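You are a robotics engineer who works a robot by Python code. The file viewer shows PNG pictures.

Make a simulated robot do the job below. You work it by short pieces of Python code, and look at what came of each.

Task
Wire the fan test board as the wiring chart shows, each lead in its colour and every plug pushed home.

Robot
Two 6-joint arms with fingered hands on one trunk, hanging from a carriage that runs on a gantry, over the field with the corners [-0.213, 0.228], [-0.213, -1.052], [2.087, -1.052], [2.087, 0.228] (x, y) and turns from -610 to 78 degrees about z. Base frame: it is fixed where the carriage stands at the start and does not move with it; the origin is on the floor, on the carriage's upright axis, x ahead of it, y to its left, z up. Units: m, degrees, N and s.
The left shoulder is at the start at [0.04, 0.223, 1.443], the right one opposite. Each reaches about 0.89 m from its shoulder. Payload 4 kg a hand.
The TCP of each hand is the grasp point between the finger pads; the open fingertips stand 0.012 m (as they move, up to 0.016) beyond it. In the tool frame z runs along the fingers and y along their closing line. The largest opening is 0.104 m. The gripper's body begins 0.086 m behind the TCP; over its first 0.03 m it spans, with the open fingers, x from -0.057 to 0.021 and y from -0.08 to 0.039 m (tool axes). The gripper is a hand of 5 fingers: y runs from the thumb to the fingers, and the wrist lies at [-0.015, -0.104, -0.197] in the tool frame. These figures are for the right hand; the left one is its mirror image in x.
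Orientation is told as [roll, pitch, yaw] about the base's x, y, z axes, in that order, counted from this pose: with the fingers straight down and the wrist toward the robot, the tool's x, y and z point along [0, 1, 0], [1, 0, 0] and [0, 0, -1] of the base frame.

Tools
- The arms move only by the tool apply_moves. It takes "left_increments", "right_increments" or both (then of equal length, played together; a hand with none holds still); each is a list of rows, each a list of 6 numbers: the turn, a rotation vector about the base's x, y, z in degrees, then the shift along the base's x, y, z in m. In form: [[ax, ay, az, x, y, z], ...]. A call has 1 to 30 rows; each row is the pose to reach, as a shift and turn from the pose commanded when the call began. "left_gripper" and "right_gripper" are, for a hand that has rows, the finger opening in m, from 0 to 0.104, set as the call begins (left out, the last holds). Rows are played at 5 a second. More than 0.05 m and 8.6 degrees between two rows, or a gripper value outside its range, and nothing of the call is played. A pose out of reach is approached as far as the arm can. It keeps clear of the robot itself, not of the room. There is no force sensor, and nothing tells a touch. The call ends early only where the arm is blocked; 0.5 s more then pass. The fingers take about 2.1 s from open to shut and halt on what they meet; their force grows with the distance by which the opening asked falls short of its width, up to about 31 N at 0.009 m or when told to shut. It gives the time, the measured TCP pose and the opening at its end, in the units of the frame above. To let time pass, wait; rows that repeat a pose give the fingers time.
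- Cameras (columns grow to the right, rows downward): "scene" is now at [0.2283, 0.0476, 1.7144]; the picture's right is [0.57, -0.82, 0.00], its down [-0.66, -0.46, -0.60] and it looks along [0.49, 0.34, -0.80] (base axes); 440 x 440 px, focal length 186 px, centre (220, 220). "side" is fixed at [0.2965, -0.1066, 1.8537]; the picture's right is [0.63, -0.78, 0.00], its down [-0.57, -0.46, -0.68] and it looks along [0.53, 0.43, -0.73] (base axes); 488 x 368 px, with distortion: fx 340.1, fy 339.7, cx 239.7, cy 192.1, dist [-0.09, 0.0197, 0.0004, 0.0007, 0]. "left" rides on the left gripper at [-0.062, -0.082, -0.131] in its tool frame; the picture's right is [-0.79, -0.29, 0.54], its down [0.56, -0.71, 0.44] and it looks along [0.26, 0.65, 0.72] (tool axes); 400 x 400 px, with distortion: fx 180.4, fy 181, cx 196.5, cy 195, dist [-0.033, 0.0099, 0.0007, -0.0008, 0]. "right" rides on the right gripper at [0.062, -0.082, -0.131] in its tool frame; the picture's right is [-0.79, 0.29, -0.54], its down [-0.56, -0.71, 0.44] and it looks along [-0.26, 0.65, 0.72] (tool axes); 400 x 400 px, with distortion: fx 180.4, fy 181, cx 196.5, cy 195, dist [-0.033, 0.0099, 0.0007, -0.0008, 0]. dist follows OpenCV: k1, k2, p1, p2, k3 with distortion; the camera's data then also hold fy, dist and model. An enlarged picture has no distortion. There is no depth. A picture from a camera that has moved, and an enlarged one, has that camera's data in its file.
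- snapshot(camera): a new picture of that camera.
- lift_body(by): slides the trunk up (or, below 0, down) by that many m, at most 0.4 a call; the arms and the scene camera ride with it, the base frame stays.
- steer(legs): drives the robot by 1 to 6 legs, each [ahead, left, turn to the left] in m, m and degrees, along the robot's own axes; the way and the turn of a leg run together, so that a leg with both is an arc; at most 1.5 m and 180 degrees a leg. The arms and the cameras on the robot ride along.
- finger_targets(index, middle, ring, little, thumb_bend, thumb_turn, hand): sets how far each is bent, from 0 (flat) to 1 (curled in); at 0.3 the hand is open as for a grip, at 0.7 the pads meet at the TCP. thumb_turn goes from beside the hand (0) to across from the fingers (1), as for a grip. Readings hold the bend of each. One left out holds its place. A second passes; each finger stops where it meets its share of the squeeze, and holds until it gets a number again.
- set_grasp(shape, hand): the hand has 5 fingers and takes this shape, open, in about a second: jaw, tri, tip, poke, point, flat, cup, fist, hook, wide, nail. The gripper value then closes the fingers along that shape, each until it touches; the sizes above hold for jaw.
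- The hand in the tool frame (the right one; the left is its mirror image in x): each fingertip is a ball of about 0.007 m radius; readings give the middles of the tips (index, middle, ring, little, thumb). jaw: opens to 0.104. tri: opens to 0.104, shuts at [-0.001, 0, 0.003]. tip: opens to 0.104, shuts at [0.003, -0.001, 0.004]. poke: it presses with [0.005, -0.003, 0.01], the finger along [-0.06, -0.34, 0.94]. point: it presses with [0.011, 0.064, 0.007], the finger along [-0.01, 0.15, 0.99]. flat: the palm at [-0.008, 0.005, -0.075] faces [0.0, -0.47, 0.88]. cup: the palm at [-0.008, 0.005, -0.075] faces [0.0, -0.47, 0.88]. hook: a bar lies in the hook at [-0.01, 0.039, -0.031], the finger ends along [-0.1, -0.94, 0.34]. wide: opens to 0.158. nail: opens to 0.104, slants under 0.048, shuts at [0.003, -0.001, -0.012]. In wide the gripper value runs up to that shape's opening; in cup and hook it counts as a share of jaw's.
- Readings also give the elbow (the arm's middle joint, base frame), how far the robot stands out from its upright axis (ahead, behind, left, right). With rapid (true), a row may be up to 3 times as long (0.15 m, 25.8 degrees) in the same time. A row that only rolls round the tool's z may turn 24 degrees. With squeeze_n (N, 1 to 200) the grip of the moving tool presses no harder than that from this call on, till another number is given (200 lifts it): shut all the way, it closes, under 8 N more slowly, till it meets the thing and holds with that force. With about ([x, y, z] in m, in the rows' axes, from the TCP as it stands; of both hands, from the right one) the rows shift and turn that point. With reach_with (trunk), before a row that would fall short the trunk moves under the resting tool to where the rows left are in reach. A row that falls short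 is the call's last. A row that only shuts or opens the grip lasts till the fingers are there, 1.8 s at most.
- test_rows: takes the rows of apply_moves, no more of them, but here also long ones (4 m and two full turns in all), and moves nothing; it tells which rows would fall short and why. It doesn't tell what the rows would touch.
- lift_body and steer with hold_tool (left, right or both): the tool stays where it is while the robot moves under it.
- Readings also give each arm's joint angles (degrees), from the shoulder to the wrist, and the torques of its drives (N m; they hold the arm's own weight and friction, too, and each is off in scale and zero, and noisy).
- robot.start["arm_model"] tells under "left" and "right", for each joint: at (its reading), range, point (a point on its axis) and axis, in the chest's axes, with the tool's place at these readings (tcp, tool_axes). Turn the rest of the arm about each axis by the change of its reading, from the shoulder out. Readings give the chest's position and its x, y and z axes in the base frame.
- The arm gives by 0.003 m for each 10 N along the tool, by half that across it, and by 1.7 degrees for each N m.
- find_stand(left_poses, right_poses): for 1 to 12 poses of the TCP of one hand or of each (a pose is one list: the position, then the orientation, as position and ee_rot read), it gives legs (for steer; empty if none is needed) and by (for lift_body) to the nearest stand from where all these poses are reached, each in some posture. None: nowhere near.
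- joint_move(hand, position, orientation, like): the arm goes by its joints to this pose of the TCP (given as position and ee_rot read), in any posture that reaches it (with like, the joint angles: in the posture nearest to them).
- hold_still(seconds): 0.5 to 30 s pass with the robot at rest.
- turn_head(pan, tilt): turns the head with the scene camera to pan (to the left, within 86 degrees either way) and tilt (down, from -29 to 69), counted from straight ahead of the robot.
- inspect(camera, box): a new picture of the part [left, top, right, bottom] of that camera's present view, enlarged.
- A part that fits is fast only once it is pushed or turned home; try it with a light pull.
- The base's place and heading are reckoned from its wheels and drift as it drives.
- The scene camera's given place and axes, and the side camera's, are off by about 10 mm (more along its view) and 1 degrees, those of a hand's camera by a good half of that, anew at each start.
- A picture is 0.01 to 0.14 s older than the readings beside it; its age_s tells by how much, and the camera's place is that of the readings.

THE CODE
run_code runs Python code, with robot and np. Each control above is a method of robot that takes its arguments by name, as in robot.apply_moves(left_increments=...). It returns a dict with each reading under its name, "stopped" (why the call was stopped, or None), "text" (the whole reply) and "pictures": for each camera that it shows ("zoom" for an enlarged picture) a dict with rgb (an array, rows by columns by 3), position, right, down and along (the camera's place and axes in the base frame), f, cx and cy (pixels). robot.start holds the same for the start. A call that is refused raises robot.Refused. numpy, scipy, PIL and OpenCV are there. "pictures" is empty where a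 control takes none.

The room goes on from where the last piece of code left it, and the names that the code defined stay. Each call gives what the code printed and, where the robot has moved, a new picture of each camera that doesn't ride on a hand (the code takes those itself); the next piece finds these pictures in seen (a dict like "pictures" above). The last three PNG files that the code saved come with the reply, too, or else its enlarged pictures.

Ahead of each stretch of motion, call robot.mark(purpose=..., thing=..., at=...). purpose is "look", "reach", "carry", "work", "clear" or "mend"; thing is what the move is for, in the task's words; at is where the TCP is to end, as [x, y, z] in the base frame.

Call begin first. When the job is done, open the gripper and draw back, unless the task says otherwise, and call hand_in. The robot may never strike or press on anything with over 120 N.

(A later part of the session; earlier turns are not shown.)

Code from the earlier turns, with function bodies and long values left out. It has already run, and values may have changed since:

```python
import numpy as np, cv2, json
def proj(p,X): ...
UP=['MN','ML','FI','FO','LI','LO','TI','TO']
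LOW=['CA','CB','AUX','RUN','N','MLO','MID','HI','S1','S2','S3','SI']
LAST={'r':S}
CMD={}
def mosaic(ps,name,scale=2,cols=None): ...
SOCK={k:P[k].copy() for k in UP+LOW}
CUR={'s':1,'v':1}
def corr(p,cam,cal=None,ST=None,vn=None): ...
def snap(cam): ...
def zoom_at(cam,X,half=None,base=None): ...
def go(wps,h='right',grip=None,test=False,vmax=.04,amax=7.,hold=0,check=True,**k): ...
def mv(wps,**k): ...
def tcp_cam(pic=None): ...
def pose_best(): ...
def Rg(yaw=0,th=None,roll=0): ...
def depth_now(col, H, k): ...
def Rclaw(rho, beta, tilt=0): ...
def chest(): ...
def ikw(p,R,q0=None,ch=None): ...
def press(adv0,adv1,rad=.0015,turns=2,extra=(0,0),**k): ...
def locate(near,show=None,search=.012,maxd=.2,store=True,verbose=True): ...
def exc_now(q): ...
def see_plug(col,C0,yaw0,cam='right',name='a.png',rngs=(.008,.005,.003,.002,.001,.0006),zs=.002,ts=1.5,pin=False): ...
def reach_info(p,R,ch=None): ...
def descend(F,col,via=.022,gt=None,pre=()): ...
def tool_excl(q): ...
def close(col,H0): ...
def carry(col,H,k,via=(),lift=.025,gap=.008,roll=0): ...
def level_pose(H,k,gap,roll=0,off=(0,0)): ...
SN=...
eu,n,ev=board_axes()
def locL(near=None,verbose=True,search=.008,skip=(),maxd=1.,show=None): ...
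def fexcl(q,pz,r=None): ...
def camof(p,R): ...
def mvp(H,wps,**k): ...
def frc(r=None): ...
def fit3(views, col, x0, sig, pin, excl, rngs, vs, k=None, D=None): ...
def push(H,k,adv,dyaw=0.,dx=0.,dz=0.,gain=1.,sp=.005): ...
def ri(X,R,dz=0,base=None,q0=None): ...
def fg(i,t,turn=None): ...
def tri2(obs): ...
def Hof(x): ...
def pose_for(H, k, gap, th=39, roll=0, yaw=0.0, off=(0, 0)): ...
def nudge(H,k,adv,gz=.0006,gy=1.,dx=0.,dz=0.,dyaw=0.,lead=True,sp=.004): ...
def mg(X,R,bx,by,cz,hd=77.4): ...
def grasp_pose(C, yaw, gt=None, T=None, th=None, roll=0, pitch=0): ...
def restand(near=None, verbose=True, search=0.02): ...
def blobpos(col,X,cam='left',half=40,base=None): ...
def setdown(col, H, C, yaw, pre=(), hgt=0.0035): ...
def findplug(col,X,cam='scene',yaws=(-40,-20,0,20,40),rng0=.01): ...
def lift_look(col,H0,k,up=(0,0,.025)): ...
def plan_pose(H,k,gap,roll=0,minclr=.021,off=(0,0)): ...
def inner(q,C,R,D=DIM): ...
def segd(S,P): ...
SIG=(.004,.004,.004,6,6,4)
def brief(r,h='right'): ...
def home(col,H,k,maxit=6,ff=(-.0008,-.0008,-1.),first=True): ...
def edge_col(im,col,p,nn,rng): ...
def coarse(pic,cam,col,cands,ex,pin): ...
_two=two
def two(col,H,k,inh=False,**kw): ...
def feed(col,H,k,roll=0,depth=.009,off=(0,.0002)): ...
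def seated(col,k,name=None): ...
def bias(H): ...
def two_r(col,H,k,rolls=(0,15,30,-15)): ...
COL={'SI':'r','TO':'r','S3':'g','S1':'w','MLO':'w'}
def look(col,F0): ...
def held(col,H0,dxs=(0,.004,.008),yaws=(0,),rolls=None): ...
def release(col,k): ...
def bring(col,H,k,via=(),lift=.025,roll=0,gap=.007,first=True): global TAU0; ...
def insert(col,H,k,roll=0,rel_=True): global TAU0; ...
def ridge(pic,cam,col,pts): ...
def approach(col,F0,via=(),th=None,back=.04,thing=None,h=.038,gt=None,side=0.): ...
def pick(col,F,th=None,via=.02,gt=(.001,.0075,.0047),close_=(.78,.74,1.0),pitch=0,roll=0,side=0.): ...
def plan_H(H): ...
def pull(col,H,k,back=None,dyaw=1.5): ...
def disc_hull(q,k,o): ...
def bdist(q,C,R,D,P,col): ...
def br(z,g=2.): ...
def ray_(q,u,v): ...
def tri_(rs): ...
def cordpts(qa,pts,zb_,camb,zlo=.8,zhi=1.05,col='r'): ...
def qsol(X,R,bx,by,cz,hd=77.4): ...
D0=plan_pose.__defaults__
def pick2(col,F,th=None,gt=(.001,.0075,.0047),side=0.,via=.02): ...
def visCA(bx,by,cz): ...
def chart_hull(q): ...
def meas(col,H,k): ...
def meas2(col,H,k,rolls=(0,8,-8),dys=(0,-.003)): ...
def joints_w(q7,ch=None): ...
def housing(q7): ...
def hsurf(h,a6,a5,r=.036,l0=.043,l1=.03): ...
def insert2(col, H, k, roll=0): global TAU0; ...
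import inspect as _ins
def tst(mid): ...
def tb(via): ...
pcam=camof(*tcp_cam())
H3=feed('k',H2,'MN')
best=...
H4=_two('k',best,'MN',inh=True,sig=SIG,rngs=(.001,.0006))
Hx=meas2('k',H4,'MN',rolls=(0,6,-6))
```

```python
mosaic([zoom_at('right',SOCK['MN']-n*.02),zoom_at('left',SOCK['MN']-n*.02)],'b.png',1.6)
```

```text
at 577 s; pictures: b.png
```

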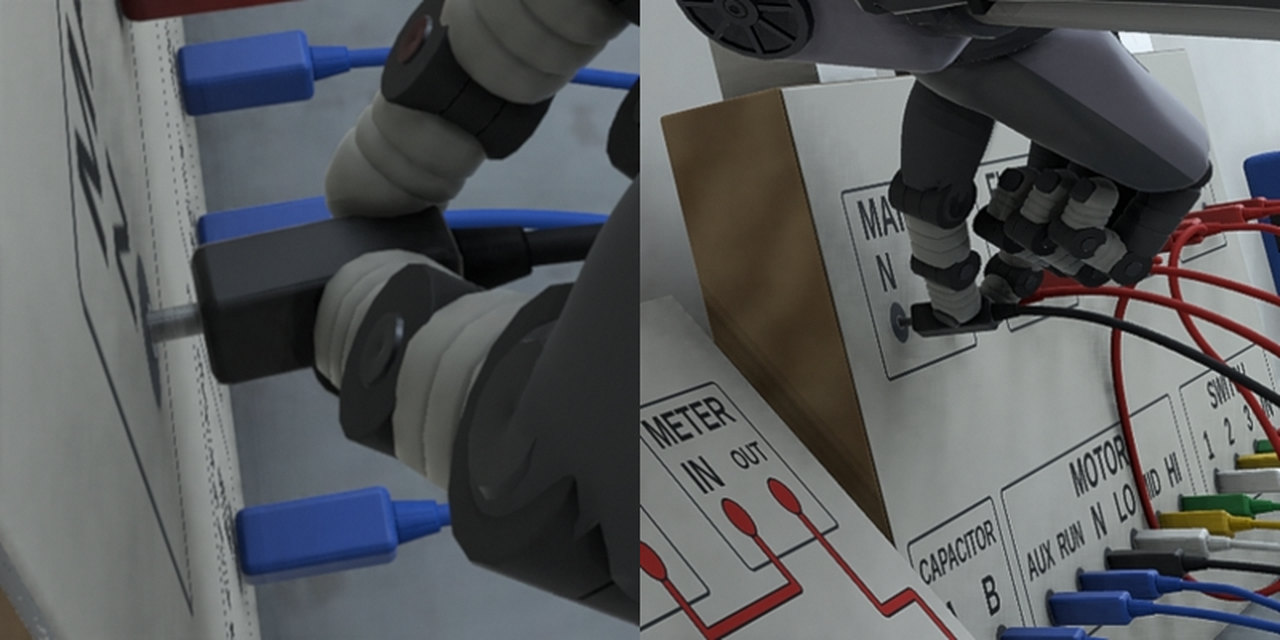

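```python
import glob,os
fs=sorted(glob.glob('*_zoom.png')+glob.glob('*_side.png'),key=os.path.getmtime);print(os.getcwd(),len(fs),fs[-5:])
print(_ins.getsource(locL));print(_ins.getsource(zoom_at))
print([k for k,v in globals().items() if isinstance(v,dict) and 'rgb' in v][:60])
mosaic([zoom_at('side',pcam)],'a.png',1.2)
```

```text
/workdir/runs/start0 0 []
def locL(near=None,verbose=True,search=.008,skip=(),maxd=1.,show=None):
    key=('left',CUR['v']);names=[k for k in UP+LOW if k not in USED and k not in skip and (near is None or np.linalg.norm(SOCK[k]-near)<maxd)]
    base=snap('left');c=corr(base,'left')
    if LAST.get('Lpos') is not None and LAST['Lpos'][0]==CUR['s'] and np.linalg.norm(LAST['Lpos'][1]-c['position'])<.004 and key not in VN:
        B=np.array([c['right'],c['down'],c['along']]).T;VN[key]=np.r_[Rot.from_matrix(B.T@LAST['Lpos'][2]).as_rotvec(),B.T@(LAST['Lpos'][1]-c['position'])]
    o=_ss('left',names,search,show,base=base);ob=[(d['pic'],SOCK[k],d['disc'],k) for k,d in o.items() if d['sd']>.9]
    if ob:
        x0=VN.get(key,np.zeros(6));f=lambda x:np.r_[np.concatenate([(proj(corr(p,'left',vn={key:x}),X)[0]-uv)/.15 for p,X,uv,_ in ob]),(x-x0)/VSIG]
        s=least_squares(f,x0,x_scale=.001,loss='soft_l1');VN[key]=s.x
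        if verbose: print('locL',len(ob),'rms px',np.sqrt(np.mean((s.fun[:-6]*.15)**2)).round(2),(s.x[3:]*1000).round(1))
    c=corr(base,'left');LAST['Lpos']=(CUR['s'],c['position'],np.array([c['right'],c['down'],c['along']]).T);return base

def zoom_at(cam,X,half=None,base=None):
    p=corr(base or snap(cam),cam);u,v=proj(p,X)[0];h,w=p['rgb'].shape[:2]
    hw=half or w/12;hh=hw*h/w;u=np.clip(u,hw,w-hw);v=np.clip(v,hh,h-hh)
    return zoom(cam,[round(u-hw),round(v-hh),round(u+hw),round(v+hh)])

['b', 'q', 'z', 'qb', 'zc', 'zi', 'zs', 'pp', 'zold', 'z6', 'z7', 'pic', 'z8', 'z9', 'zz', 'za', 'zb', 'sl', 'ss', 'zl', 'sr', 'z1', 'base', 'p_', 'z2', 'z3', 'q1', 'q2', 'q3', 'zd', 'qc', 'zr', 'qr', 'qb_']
at 577 s; pictures: a.png
```

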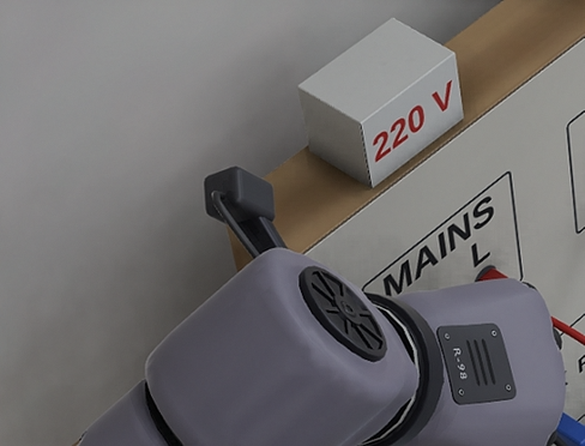

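```python
def relocL(ref,X):
    # re-localise the left camera on the board's print, against an earlier enlarged picture ref (already localised)
    key=('left',CUR['v']);base=locL(verbose=False);zl=zoom_at('left',X,base=base)
    return zl
r=nudge(Hx,'MN',.0006,gy=.8,gz=0,dx=-.0011,dz=.0003,lead=False,sp=.003)
print(frc(),LAST['r']['right_bend'])
Hy=_two('k',Hof(Hx['x']+[-.0005,.001,0,-2,0,2]),'MN',inh=True,sig=SIG)
mosaic(list(Hy['vis']),'a.png',1.6)
```

```text
t 578.3  [0.7859, 0.5005, 1.0019] [33.7, 7.2, -29.5] chest 1.346
  off mm [ 1.6 -0.5 -3.5] deg [-0.06 -0.11 -0.24] rows 3
[ 3.4 12.3 -2.6] [0.56, 1.0, 1.0, 1.0, 0.76, 1.0]
 inhand [12.7  0.5 -5.8] [19.1 -1.  26.6] | tip [-0.  10.5 -0.1] GAP 3.0 ang [ 0.3 -2.5] sd [0.7 0.6] [(62, 0, 0.05), (78, 0, 0.14)] cam 11 ns 0 F [ 3.4 12.3 -2.6]
at 578 s; pictures: scene, side, a.png
```

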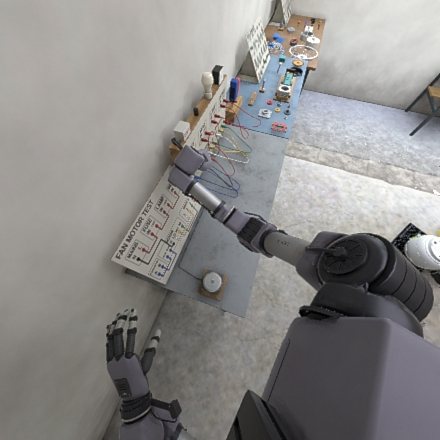

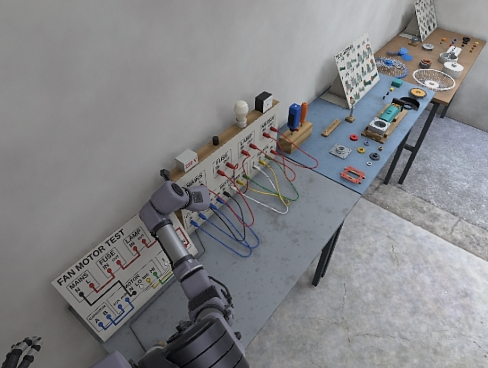

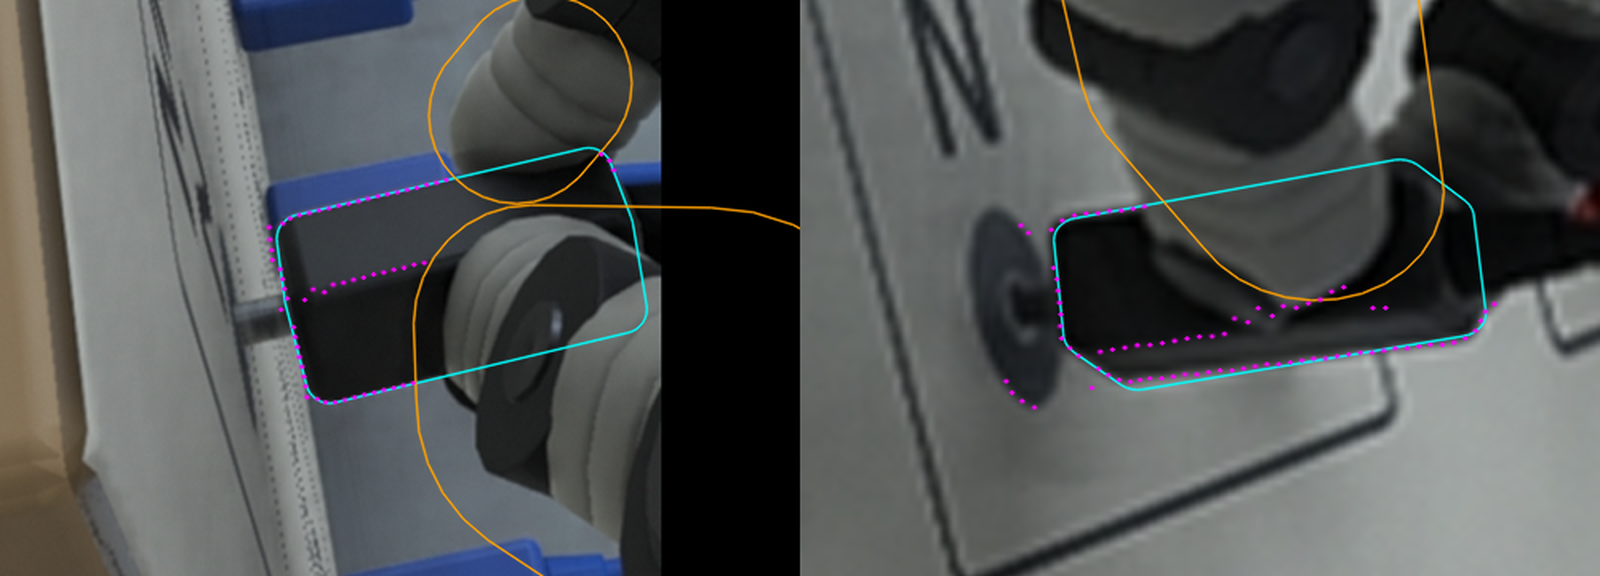

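```python
Hy['ang']=np.array([1.0,-1.5])
r=nudge(Hy,'MN',.003,gy=.6,gz=.0003,dx=-.0012,lead=False,sp=.003)
print(frc(),LAST['r']['right_bend'])
Hz=_two('k',Hof(Hy['x']),'MN',inh=True,sig=SIG)
mosaic(list(Hz['vis']),'a.png',1.6)
mosaic([zoom_at('right',SOCK['MN']-n*.02),zoom_at('left',SOCK['MN']-n*.02)],'b.png',1.6)
```

```text
t 579.1  [0.785, 0.5047, 1.0026] [33.8, 7.5, -29.8] chest 1.346
  off mm [ 1.6 -4.  -2.7] deg [0.15 0.31 0.3 ] rows 3
[ 1.8  9.8 -1.8] [0.56, 1.0, 1.0, 1.0, 0.76, 1.0]
 inhand [12.4  0.8 -4.6] [17.8 -1.6 28.9] | tip [ 0.3 12.5 -0.4] GAP 1.0 ang [-1.2 -2.9] sd [0.7 0.6] [(64, 0, 0.05), (68, 0, 0.18)] cam 7 ns 0 F [ 1.8  9.8 -1.8]
at 579 s; pictures: scene, side, a.png, b.png
```

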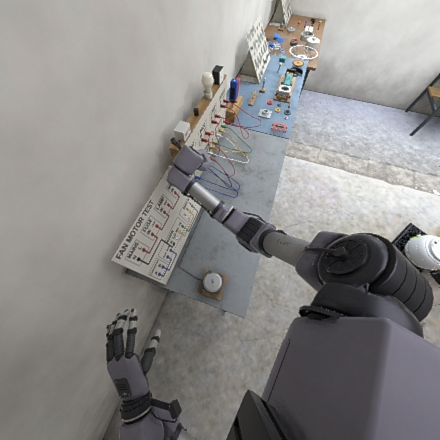

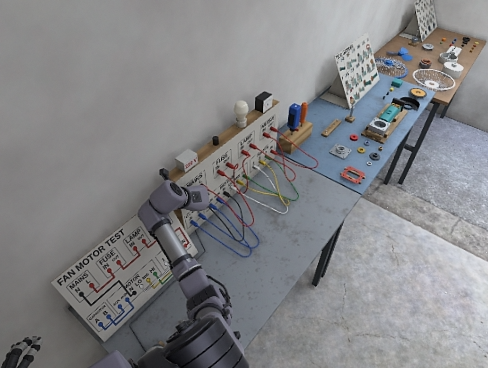

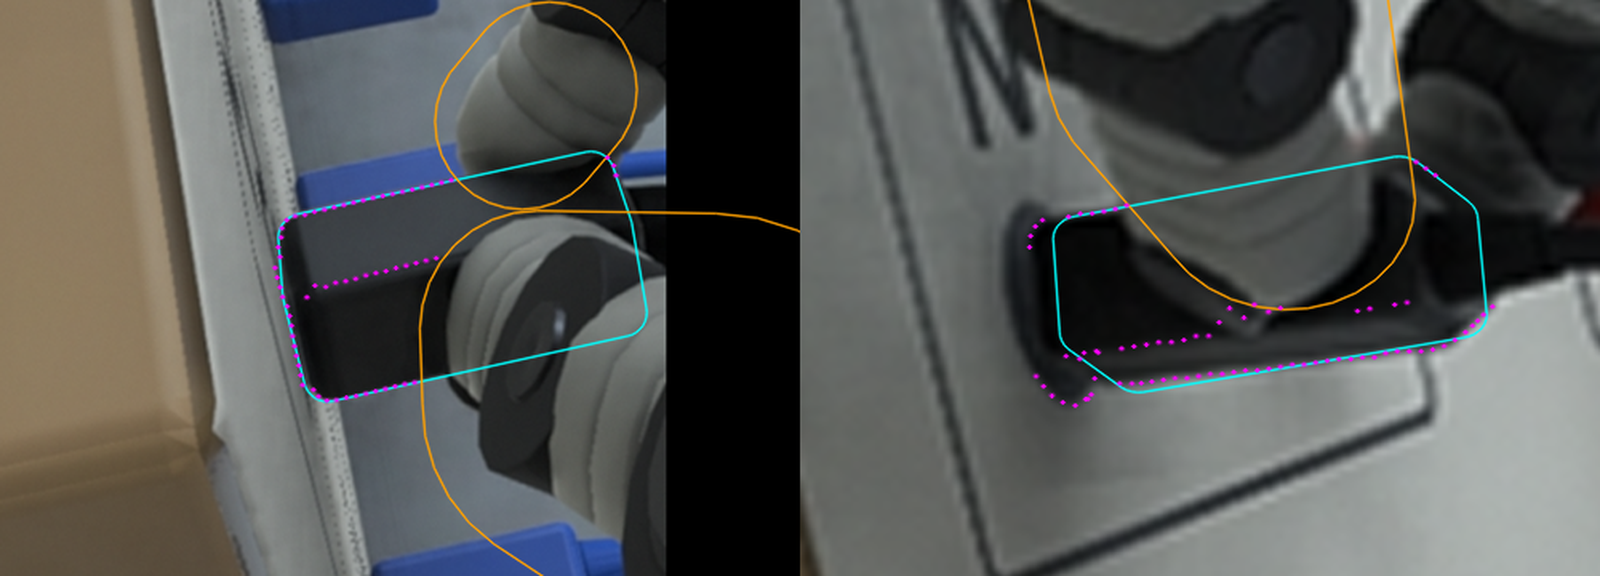

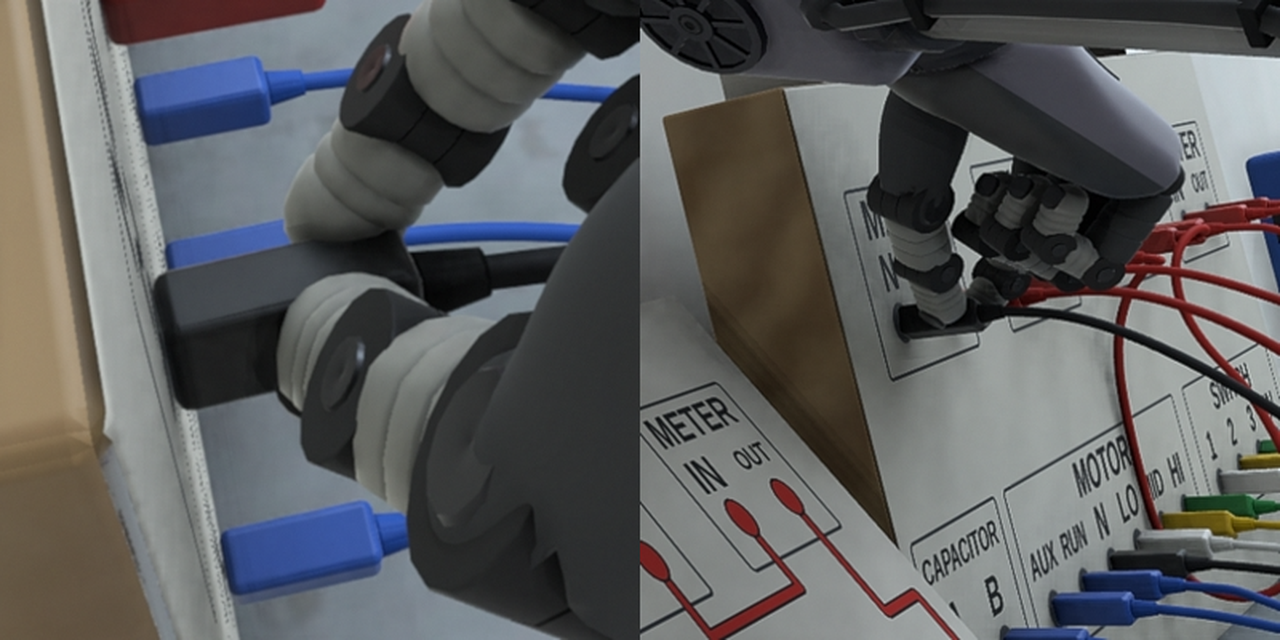

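```python
def crop(cam,X,hw=14,sc=1):
    base=snap(cam);z=zoom_at(cam,X,base=base);return z
zr=zoom_at('right',SOCK['MN']);zl=zoom_at('left',SOCK['MN'])
from PIL import Image
def cut(z,cam,X,w=70,s=6,gam=.6):
    u,v=proj(corr(z,cam),X)[0];im=z['rgb'];a=im[max(0,int(v-w)):int(v+w),max(0,int(u-w)):int(u+w)]
    a=(255*(a/255.)**gam).astype(np.uint8);return cv2.resize(a,None,fx=s,fy=s,interpolation=cv2.INTER_CUBIC)
mosaic([cut(zr,'right',SOCK['MN'],60,6),cut(zl,'left',SOCK['MN'],30,12)],'a.png',1)
```

```text
at 579 s; pictures: a.png
```

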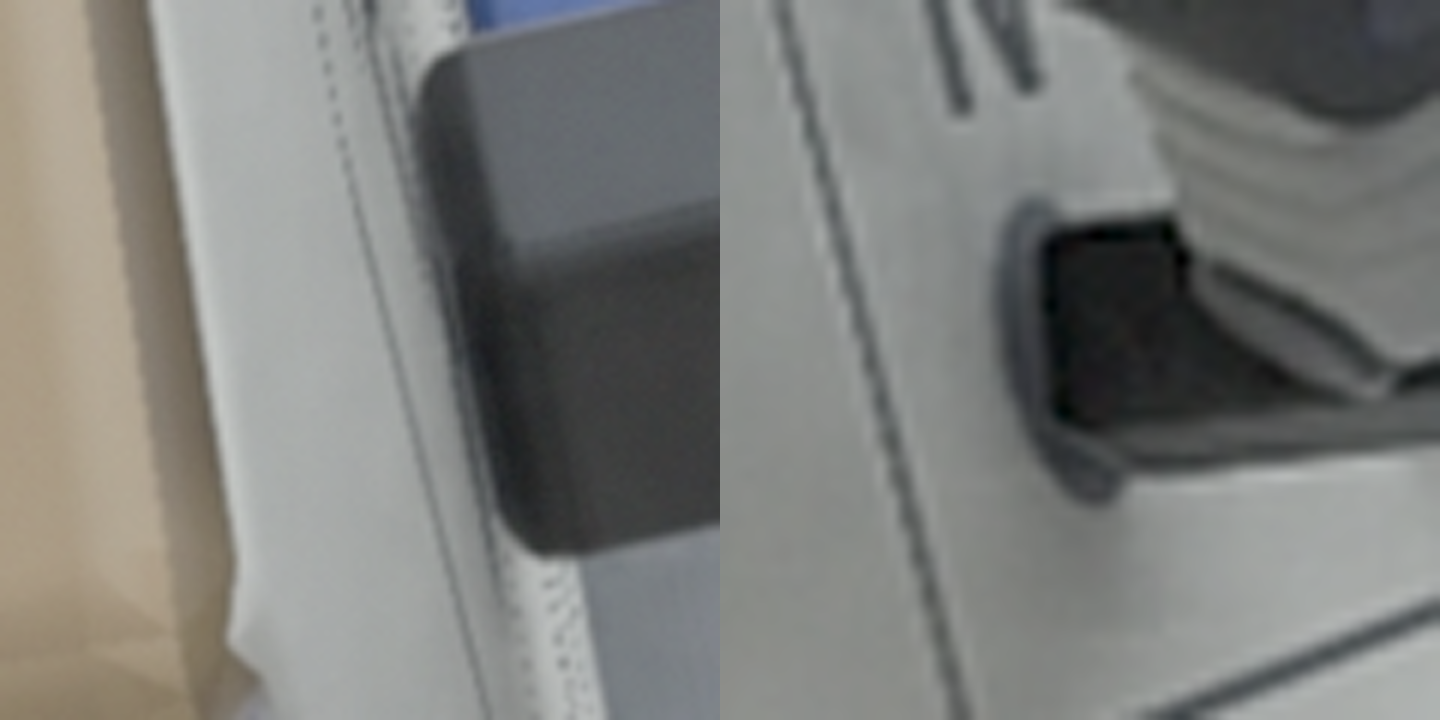

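```python
r=nudge(Hz,'MN',.002,gy=0,gz=0,dx=-.0002,lead=False,sp=.003)
print(frc(),LAST['r']['right_bend'])
Hw=_two('k',Hof(Hz['x']),'MN',inh=True,sig=SIG)
zr2=zoom_at('right',SOCK['MN']);zl2=zoom_at('left',SOCK['MN'])
mosaic([cut(zr2,'right',SOCK['MN'],60,6),cut(zl2,'left',SOCK['MN'],30,12)],'a.png',1)
```

```text
t 580.0  [0.7855, 0.5053, 1.0036] [33.6, 7.2, -29.8] chest 1.346
  off mm [ 1.1 -3.9 -0.8] deg [-0.4   0.02 -0.05] rows 3
[ 3.3 14.  -2.9] [0.56, 1.0, 1.0, 1.0, 0.77, 1.0]
 inhand [12.7  0.5 -4.9] [18.3 -2.  29.9] | tip [ 0.2 13.2 -0.5] GAP 0.3 ang [-0.9 -3.5] sd [0.7 0.6] [(61, 0, 0.04), (62, 0, 0.19)] cam 6 ns 0 F [ 3.3 14.  -2.9]
at 580 s; pictures: scene, side, a.png
```

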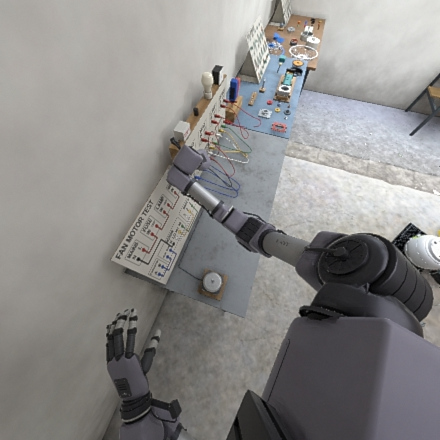

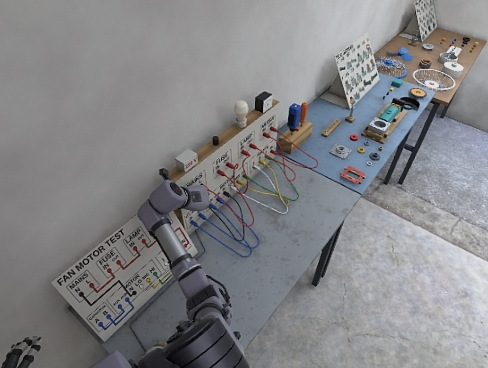

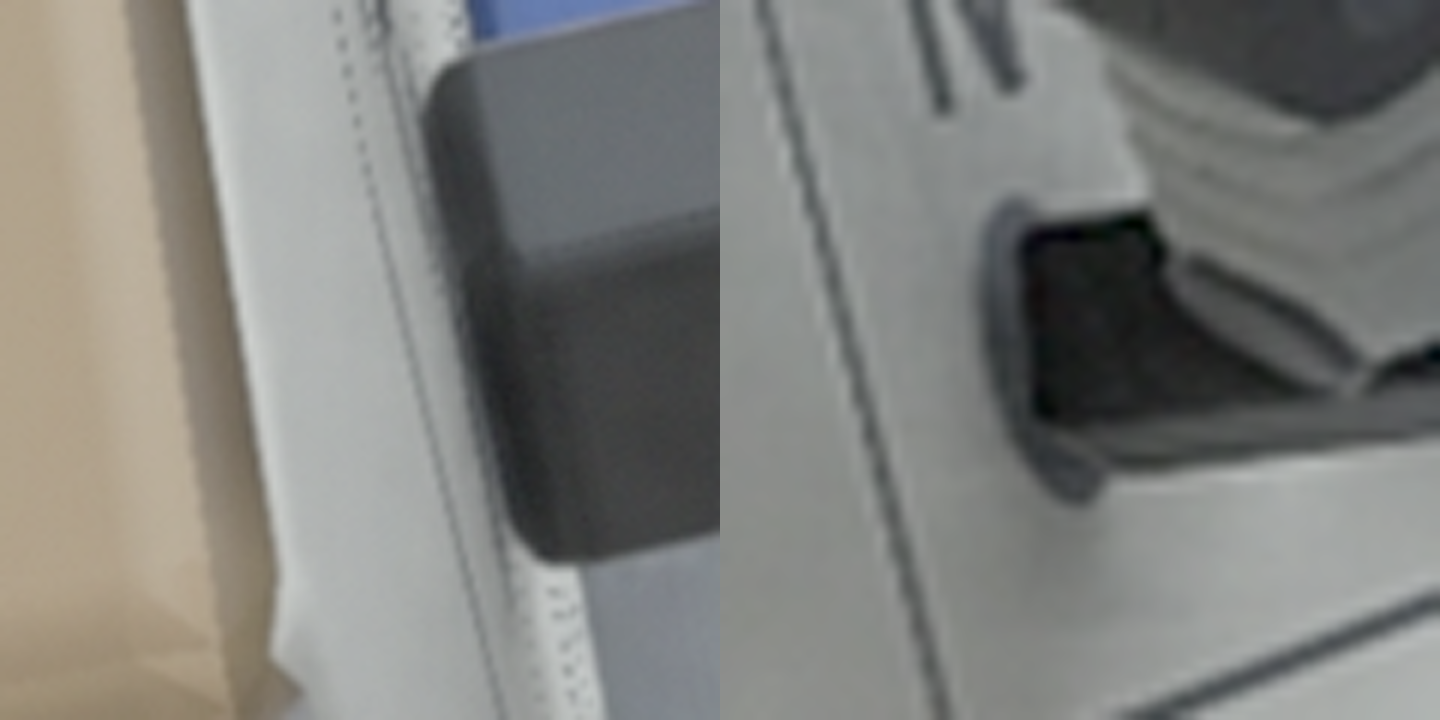

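```python
Hp_=pull('k',Hw,'MN',back=.0125,dyaw=1.5)
print(LAST['r']['right_bend'])
zr2=zoom_at('right',SOCK['MN']);zl2=zoom_at('left',SOCK['MN'])
mosaic(list(Hp_['vis']),'b.png',1.6)
mosaic([cut(zr2,'right',SOCK['MN'],60,6),cut(zl2,'left',SOCK['MN'],30,12)],'a.png',1)
```

```text
t 581.0  [0.7857, 0.5024, 1.003] [33.9, 7.7, -28.1] chest 1.345
  off mm [ 0.2  7.1 -2.4] deg [0.27 0.33 0.21] rows 4
 inhand [12.5  3.2 -6. ] [16.8  0.6 27.6] | tip [ 0.1 12.3  0. ] GAP 1.2 ang [-0.4 -0.6] sd [0.7 0.6] [(63, 0, 0.05), (82, 0, 0.16)] cam 12 ns 0 F [ 2.2 -1.8  0. ]
[0.56, 1.0, 1.0, 1.0, 0.76, 1.0]
at 581 s; pictures: scene, side, b.png, a.png
```

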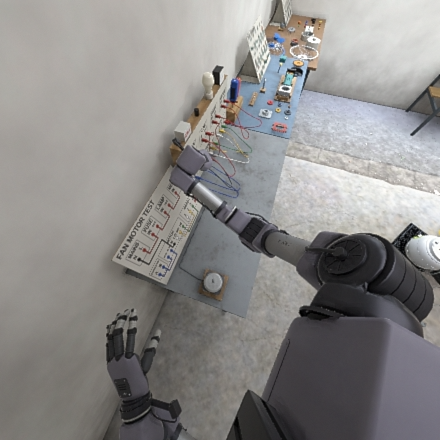

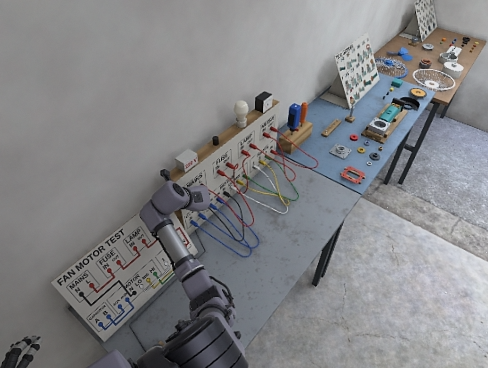

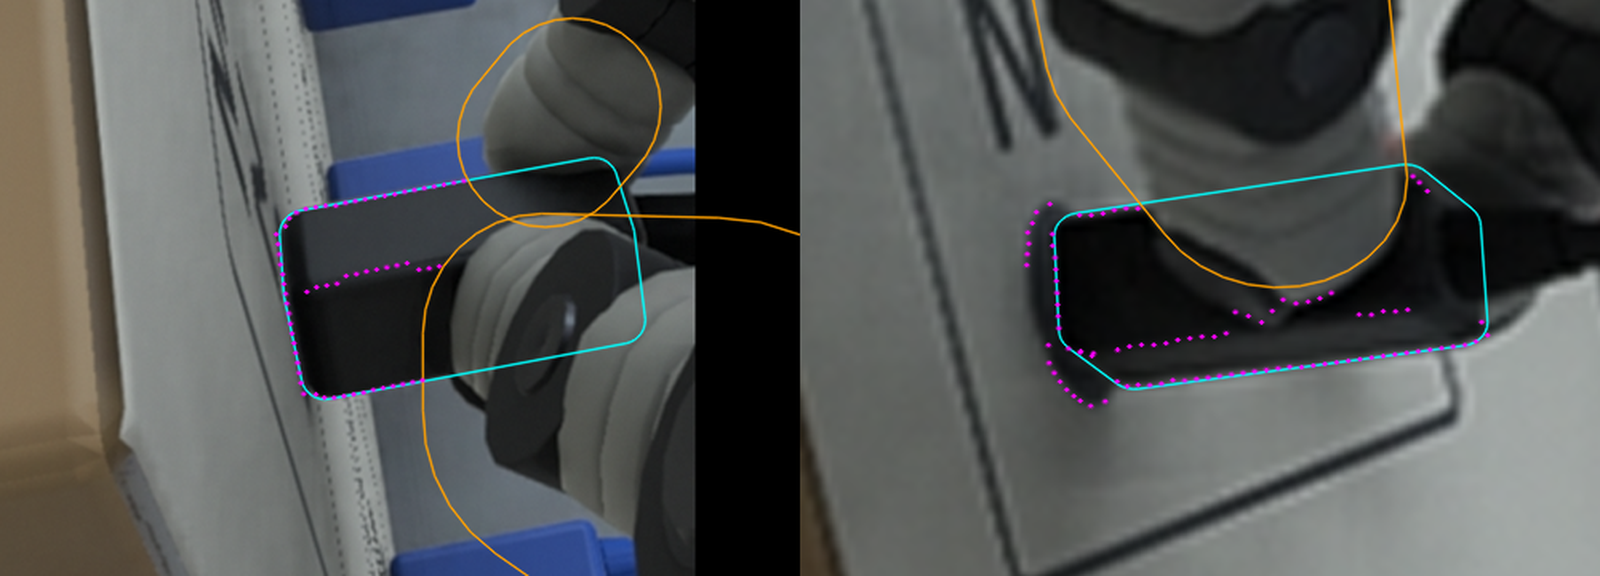

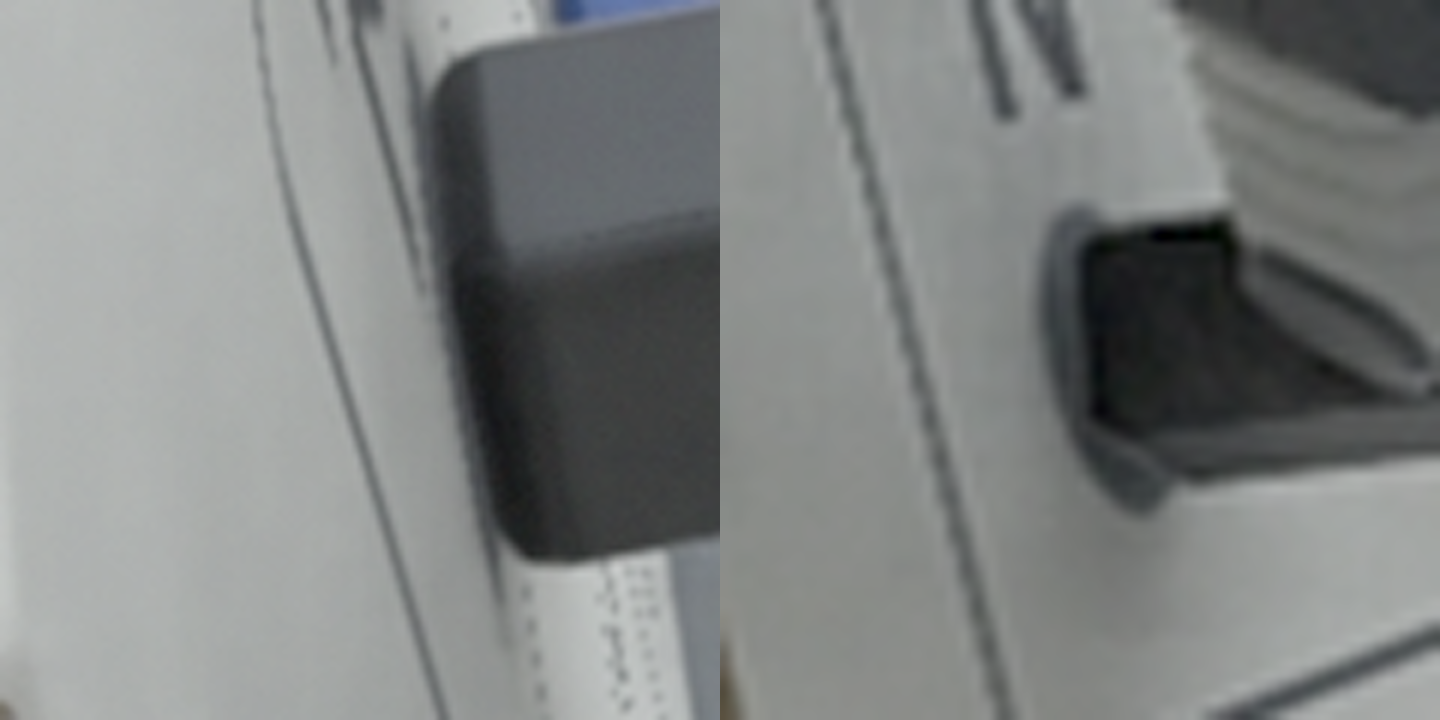

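```python
r=release('k','MN');plan_pose.__defaults__=D0
p,R=tcp_cam()
def tc(mid):
    wp=[(p-R[:,2]*.045+[.001,0,0],R,.02)]+[(np.array(a),b,.04) for a,b in mid]
    CMD['right']=pose_best();t=go(wp,test=True);print(t[0][:300],t[1]);return wp
wa=tc([([.80,.39,1.06],Rg(10)),([.86,.24,1.04],Rg(50))])
wb=tc([([.79,.38,1.04],Rg(5)),([.83,.25,1.00],Rg(50))])
wc=tc([([.785,.37,1.03],Rg(5)),([.88,.18,1.02],Rg(45))])
mosaic([zoom_at('right',SOCK['MN']-n*.02),zoom_at('left',SOCK['MN']-n*.02)],'b.png',1.6)
```

```text
t 582.1 [0.52, 1.0, 1.0, 1.0, 0.67, 1.0] [0.0085, 0.0294, 0.0044] [0.0003, -0.0129, 0.002]
right hand would fall short: row 8, 9, 10, 11, 12, 13, 14 (row 8: the arm can't take that pose from this posture; short by 0.026 m and 7.0 degrees; the last pose is in reach with the trunk moved by 0.15 m; with reach_with the robot looks for a place from which the rows are in reach)
right fingertips 14
right hand would fall short: row 7, 8, 9, 10, 11, 12, 13, 14 (row 7: the arm can't take that pose from this posture; short by 0.009 m and 2.0 degrees; the last pose is in reach with the trunk moved by 0.1 m; with reach_with the robot looks for a place from which the rows are in reach)
right fingerti 14
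right hand would fall short: row 7, 8, 9, 10, 11, 12, 13 (row 7: the arm can't take that pose from this posture; short by 0.025 m and 4.0 degrees; the last pose is in reach with the trunk moved by 0.15 m; with reach_with the robot looks for a place from which the rows are in reach)
right fingertips  13
at 582 s; pictures: scene, side, b.png
```

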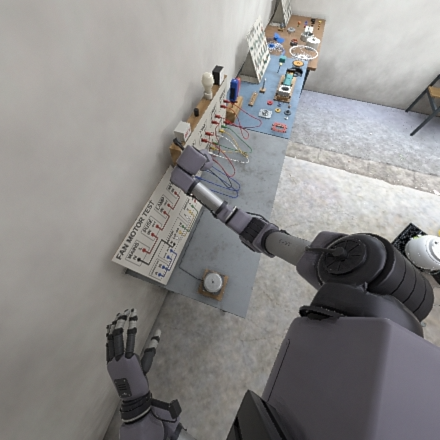

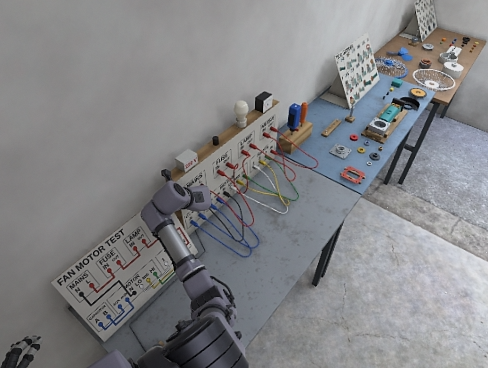

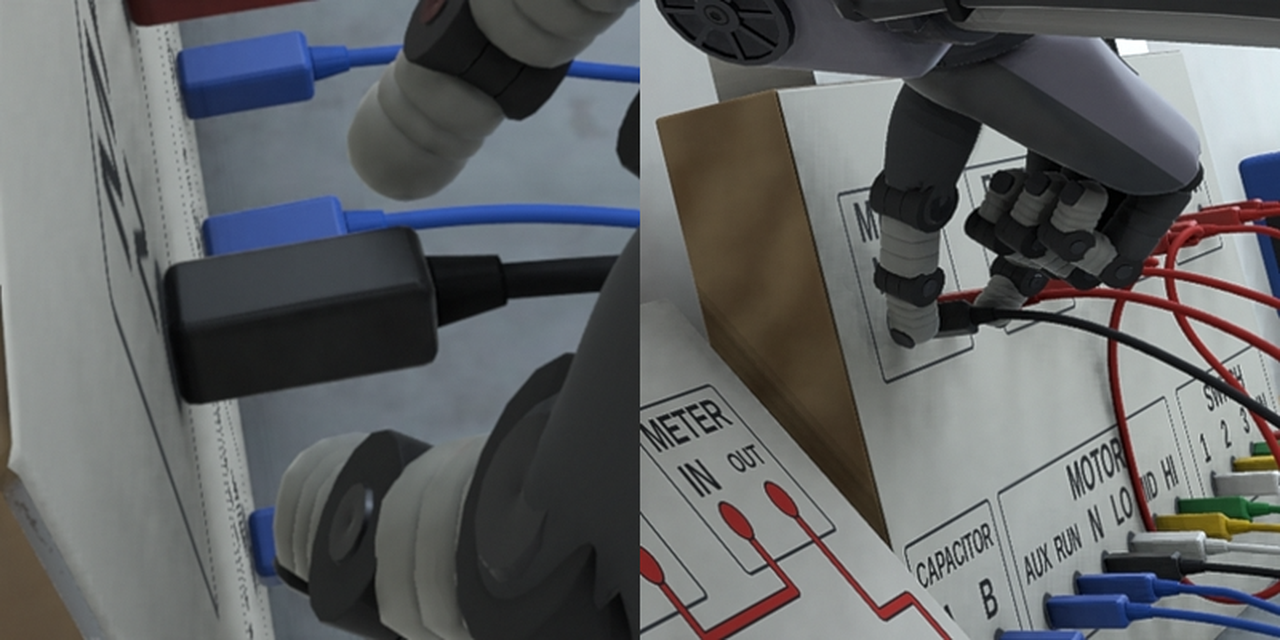

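```python
opts={'a':[([.85,.41,1.06],Rg(0)),([.98,.27,1.06],Rg(25))],
'b':[([.84,.42,1.06],Rg(0)),([.96,.28,1.04],Rg(40))],
'c':[([.85,.41,1.06],Rg(-5)),([1.0,.24,1.05],Rg(10))],
'd':[([.84,.41,1.06],Rg(-10,30)),([.98,.25,1.05],Rg(10,20))]}
W={k:tc(v) for k,v in opts.items()}
mosaic([snap('side')],'a.png',1)
```

```text
right hand would fall short: row 7, 8, 9, 10, 11, 12 (row 7: the arm can't take that pose from this posture; short by 0.004 m and 0.0 degrees; the last pose is in reach with the trunk moved by 0.1 m; with reach_with the robot looks for a place from which the rows are in reach)
right fingertips at th 12
right hand would fall short: row 8, 9, 10, 11, 12, 13 (row 8: the arm can't take that pose from this posture; short by 0.022 m and 4.0 degrees; the last pose is in reach with the trunk moved by 0.05 m; with reach_with the robot looks for a place from which the rows are in reach)
right fingertips at  13
right hand would fall short: row 7, 8, 9, 10, 11, 12 (row 7: the arm can't take that pose from this posture; short by 0.013 m and 1.0 degrees; the last pose is in reach with the trunk moved by 0.1 m; with reach_with the robot looks for a place from which the rows are in reach)
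right fingertips at th 12
right hand would fall short: row 8, 9, 10, 11, 12 (row 8: the arm can't take that pose from this posture; short by 0.012 m and 1.0 degrees; the last pose is in reach with the trunk moved by 0.1 m; with reach_with the robot looks for a place from which the rows are in reach)
right fingertips at the l 12
at 582 s; pictures: scene, side, a.png
```

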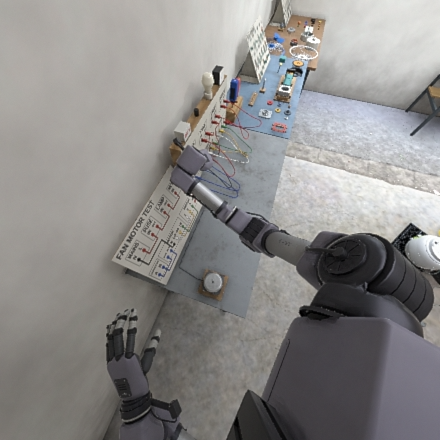

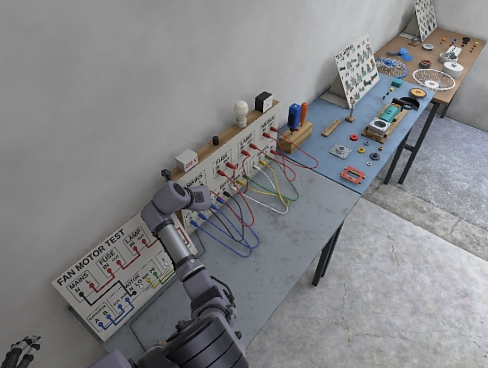

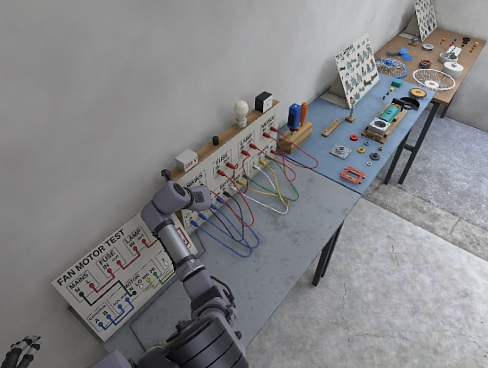

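```python
opts={'a':[([.81,.42,1.05],Rg(-5,45)),([.92,.27,1.04],Rg(15,60))],
'b':[([.81,.42,1.05],Rg(0,45)),([.90,.27,1.03],Rg(35,55))],
'c':[([.81,.42,1.05],Rg(0,45)),([.90,.25,1.06],Rg(30,70))],
'd':[([.80,.41,1.04],Rg(0,42)),([.86,.25,1.0],Rg(45,55))]}
W={k:tc(v) for k,v in opts.items()}
mosaic([snap('side')],'a.png',1)
```

```text
right hand would fall short: row 7, 8, 9, 10, 11 (row 7: the arm can't take that pose from this posture; short by 0.025 m and 3.0 degrees; the last pose is in reach with the trunk moved by 0.1 m; with reach_with the robot looks for a place from which the rows are in reach)
right fingertips at the la 11
right hand would fall short: row 7, 8, 9, 10, 11, 12 (row 7: the arm can't take that pose from this posture; short by 0.011 m and 2.0 degrees; the last pose is in reach with the trunk moved by 0.05 m; with reach_with the robot looks for a place from which the rows are in reach)
right fingertips at t 12
right hand would fall short: row 8, 9, 10, 11, 12, 13 (row 8: the arm can't take that pose from this posture; short by 0.036 m and 7.0 degrees; the last pose is in reach with the trunk moved by 0.1 m; with reach_with the robot looks for a place from which the rows are in reach)
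right fingertips at t 13
right hand would fall short: row 8, 9, 10, 11, 12, 13, 14 (row 8: the arm can't take that pose from this posture; short by 0.027 m and 7.0 degrees; the last pose is in reach with the trunk moved by 0.05 m; with reach_with the robot looks for a place from which the rows are in reach)
right fingertips 14
at 582 s; pictures: scene, side, a.png
```

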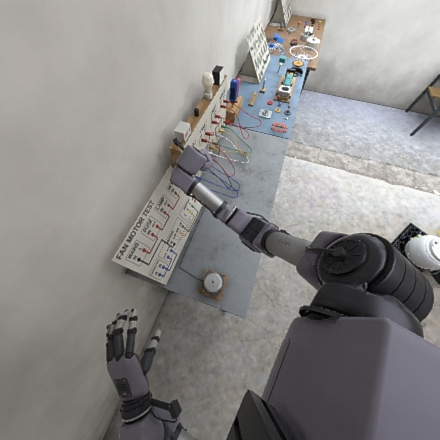

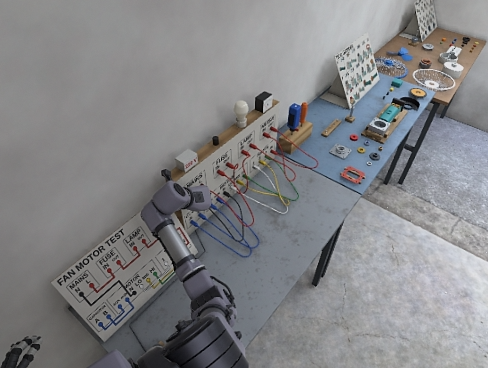

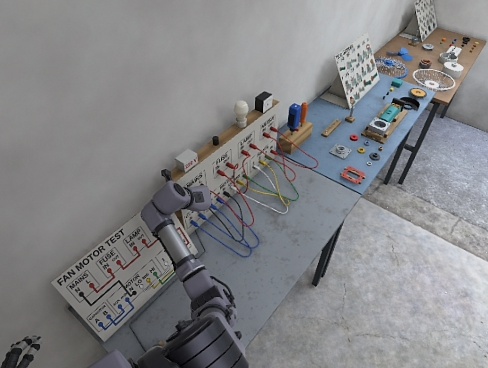

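```python
opts={'a':[([.765,.395,1.005],Rg(15)),([.76,.27,.95],Rg(70))],
'b':[([.76,.40,1.01],Rg(15)),([.75,.29,.94],Rg(65))],
'c':[([.76,.41,1.01],Rg(15)),([.745,.31,.93],Rg(62))],
'd':[([.76,.41,1.015],Rg(20)),([.74,.32,.97],Rg(70))]}
W={k:tc(v) for k,v in opts.items()}
mosaic([snap('side')],'a.png',1)
```

```text
right hand would fall short: row 10, 11, 12, 13, 14, 15, 16, 17 (row 10: the arm can't take that pose from this posture; short by 0.016 m and 7.0 degrees; the last pose is in reach with the trunk moved by 0.05 m; with reach_with the robot looks for a place from which the rows are in reach)
right fin 17
right hand would fall short: row 10, 11, 12, 13, 14, 15, 16 (row 10: the arm can't take that pose from this posture; short by 0.015 m and 6.0 degrees; the last pose is in reach with the trunk moved by 0.05 m; with reach_with the robot looks for a place from which the rows are in reach)
right fingert 16
right hand would fall short: row 11, 12, 13, 14, 15, 16 (row 11: the arm can't take that pose from this posture; short by 0.009 m and 3.0 degrees; another posture of the arm reaches the last pose; with reach_with the robot looks for a place from which the rows are in reach)
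right fingertips at the l 16
right hand would fall short: row 11, 12, 13, 14, 15, 16, 17 (row 11: the arm can't take that pose from this posture; short by 0.011 m and 5.0 degrees; the last pose is in reach with the trunk moved by 0.05 m; with reach_with the robot looks for a place from which the rows are in reach)
right fingert 17
at 582 s; pictures: scene, side, a.png
```

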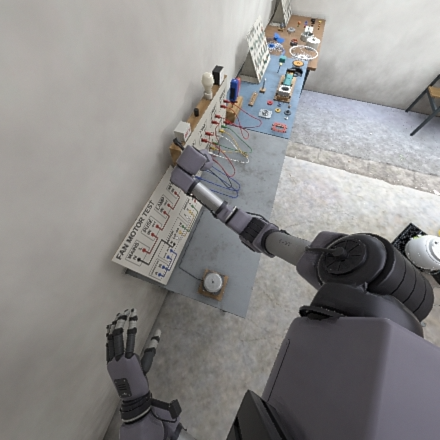

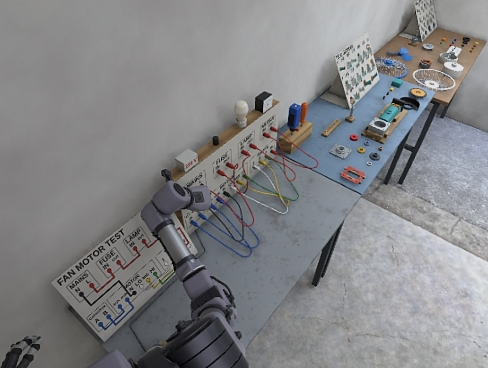

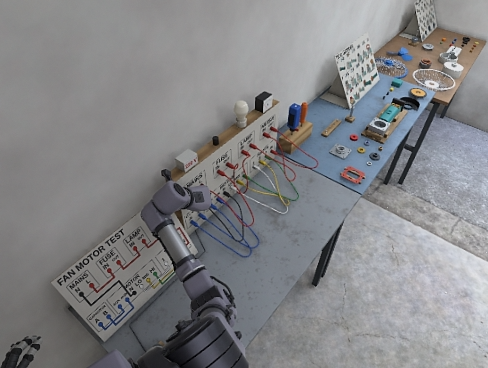

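```python
opts={'a':[([.80,.40,1.07],Rg(-10))],'b':[([.82,.39,1.06],Rg(0))],'c':[([.80,.39,1.05],Rg(-15))],'d':[([.85,.38,1.05],Rg(0,25))],'e':[([.83,.37,1.05],Rg(-10,20))]}
W={k:tc(v) for k,v in opts.items()}
mosaic([snap('side')],'a.png',1)
```

```text
every row is in reach
right fingertips at the last pose, as now bent (base frame): [[0.829, 0.399, 1.066], [0.787, 0.36, 1.111], [0.777, 0.345, 1.106], [0.769, 0.331, 1.102], [0.786, 0.408, 1.068]] 6
every row is in reach
right fingertips at the last pose, as now bent (base frame): [[0.849, 0.395, 1.056], [0.814, 0.349, 1.101], [0.807, 0.333, 1.096], [0.802, 0.317, 1.092], [0.805, 0.395, 1.058]] 7
every row is in reach
right fingertips at the last pose, as now bent (base frame): [[0.829, 0.387, 1.046], [0.783, 0.352, 1.091], [0.773, 0.337, 1.086], [0.763, 0.324, 1.082], [0.787, 0.399, 1.048]] 6
every row is in reach
right fingertips at the last pose, as now bent (base frame): [[0.879, 0.384, 1.046], [0.844, 0.348, 1.098], [0.837, 0.331, 1.097], [0.832, 0.315, 1.095], [0.835, 0.385, 1.047]] 7
every row is in reach
right fingertips at the last pose, as now bent (base frame): [[0.859, 0.368, 1.045], [0.819, 0.343, 1.101], [0.81, 0.328, 1.101], [0.801, 0.313, 1.101], [0.816, 0.377, 1.047]] 7
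at 582 s; pictures: scene, side, a.png
```

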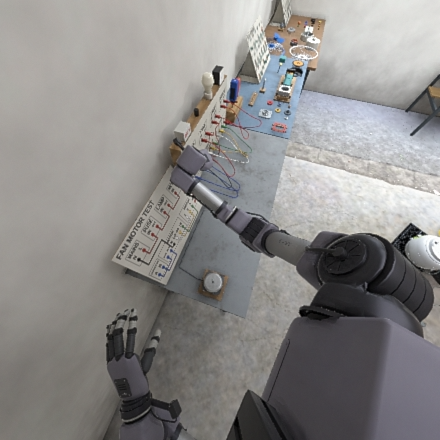

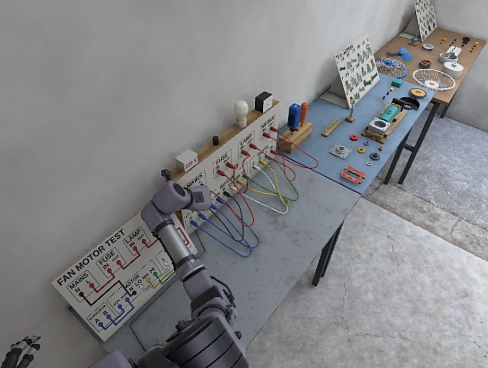

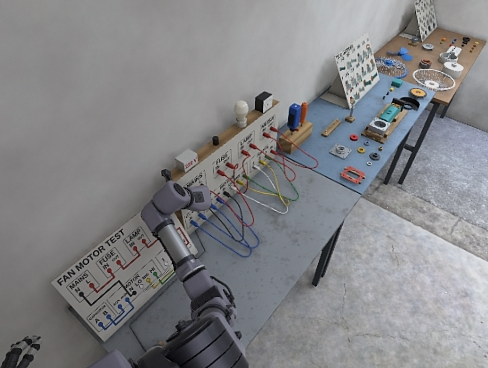

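```python
wp=W['a']
robot.mark(purpose='clear',thing='black lead, plug in '+SN['MN'],at=[.80,.40,1.07])
r=mv(wp)
mosaic([snap('right'),snap('side')],'a.png',2)
print(COL); print({k:SOCK[k].round(4).tolist() for k in UP+LOW})
```

```text
t 583.9  [0.7976, 0.4013, 1.0692] [35.4, 7.8, -20.3] chest 1.345
  off mm [-2.  -0.1 -0.8] deg [0.17 0.15 0.18] rows 6
{'SI': 'r', 'TO': 'r', 'S3': 'g', 'S1': 'w', 'MLO': 'w', 'HI': 'g', 'MID': 'y', 'S2': 'y', 'LO': 'r', 'TI': 'r', 'N': 'k', 'FO': 'r', 'LI': 'r', 'RUN': 'b', 'CB': 'b', 'AUX': 'b', 'CA': 'b', 'FI': 'r', 'ML': 'r', 'MN': 'k'}
{'MN': [0.8008, 0.5243, 0.9994], 'ML': [0.8509, 0.5243, 0.9994], 'FI': [0.9407, 0.5243, 0.9994], 'FO': [0.9907, 0.5243, 0.9994], 'LI': [1.0807, 0.5244, 0.9994], 'LO': [1.1307, 0.5244, 0.9994], 'TI': [1.2205, 0.5244, 0.9994], 'TO': [1.2705, 0.5244, 0.9994], 'CA': [0.7809, 0.5243, 0.8647], 'CB': [0.8239, 0.5243, 0.8647], 'AUX': [0.8839, 0.5243, 0.8647], 'RUN': [0.9247, 0.5243, 0.8647], 'N': [0.9657, 0.5243, 0.8647], 'MLO': [1.0066, 0.5243, 0.8647], 'MID': [1.0476, 0.5243, 0.8647], 'HI': [1.0886, 0.5244, 0.8647], 'S1': [1.1576, 0.5244, 0.8647], 'S2': [1.2005, 0.5244, 0.8647], 'S3': [1.2434, 0.5244, 0.8647], 'SI': [1.2863, 0.5244, 0.8647]}
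at 584 s; pictures: scene, side, a.png
```

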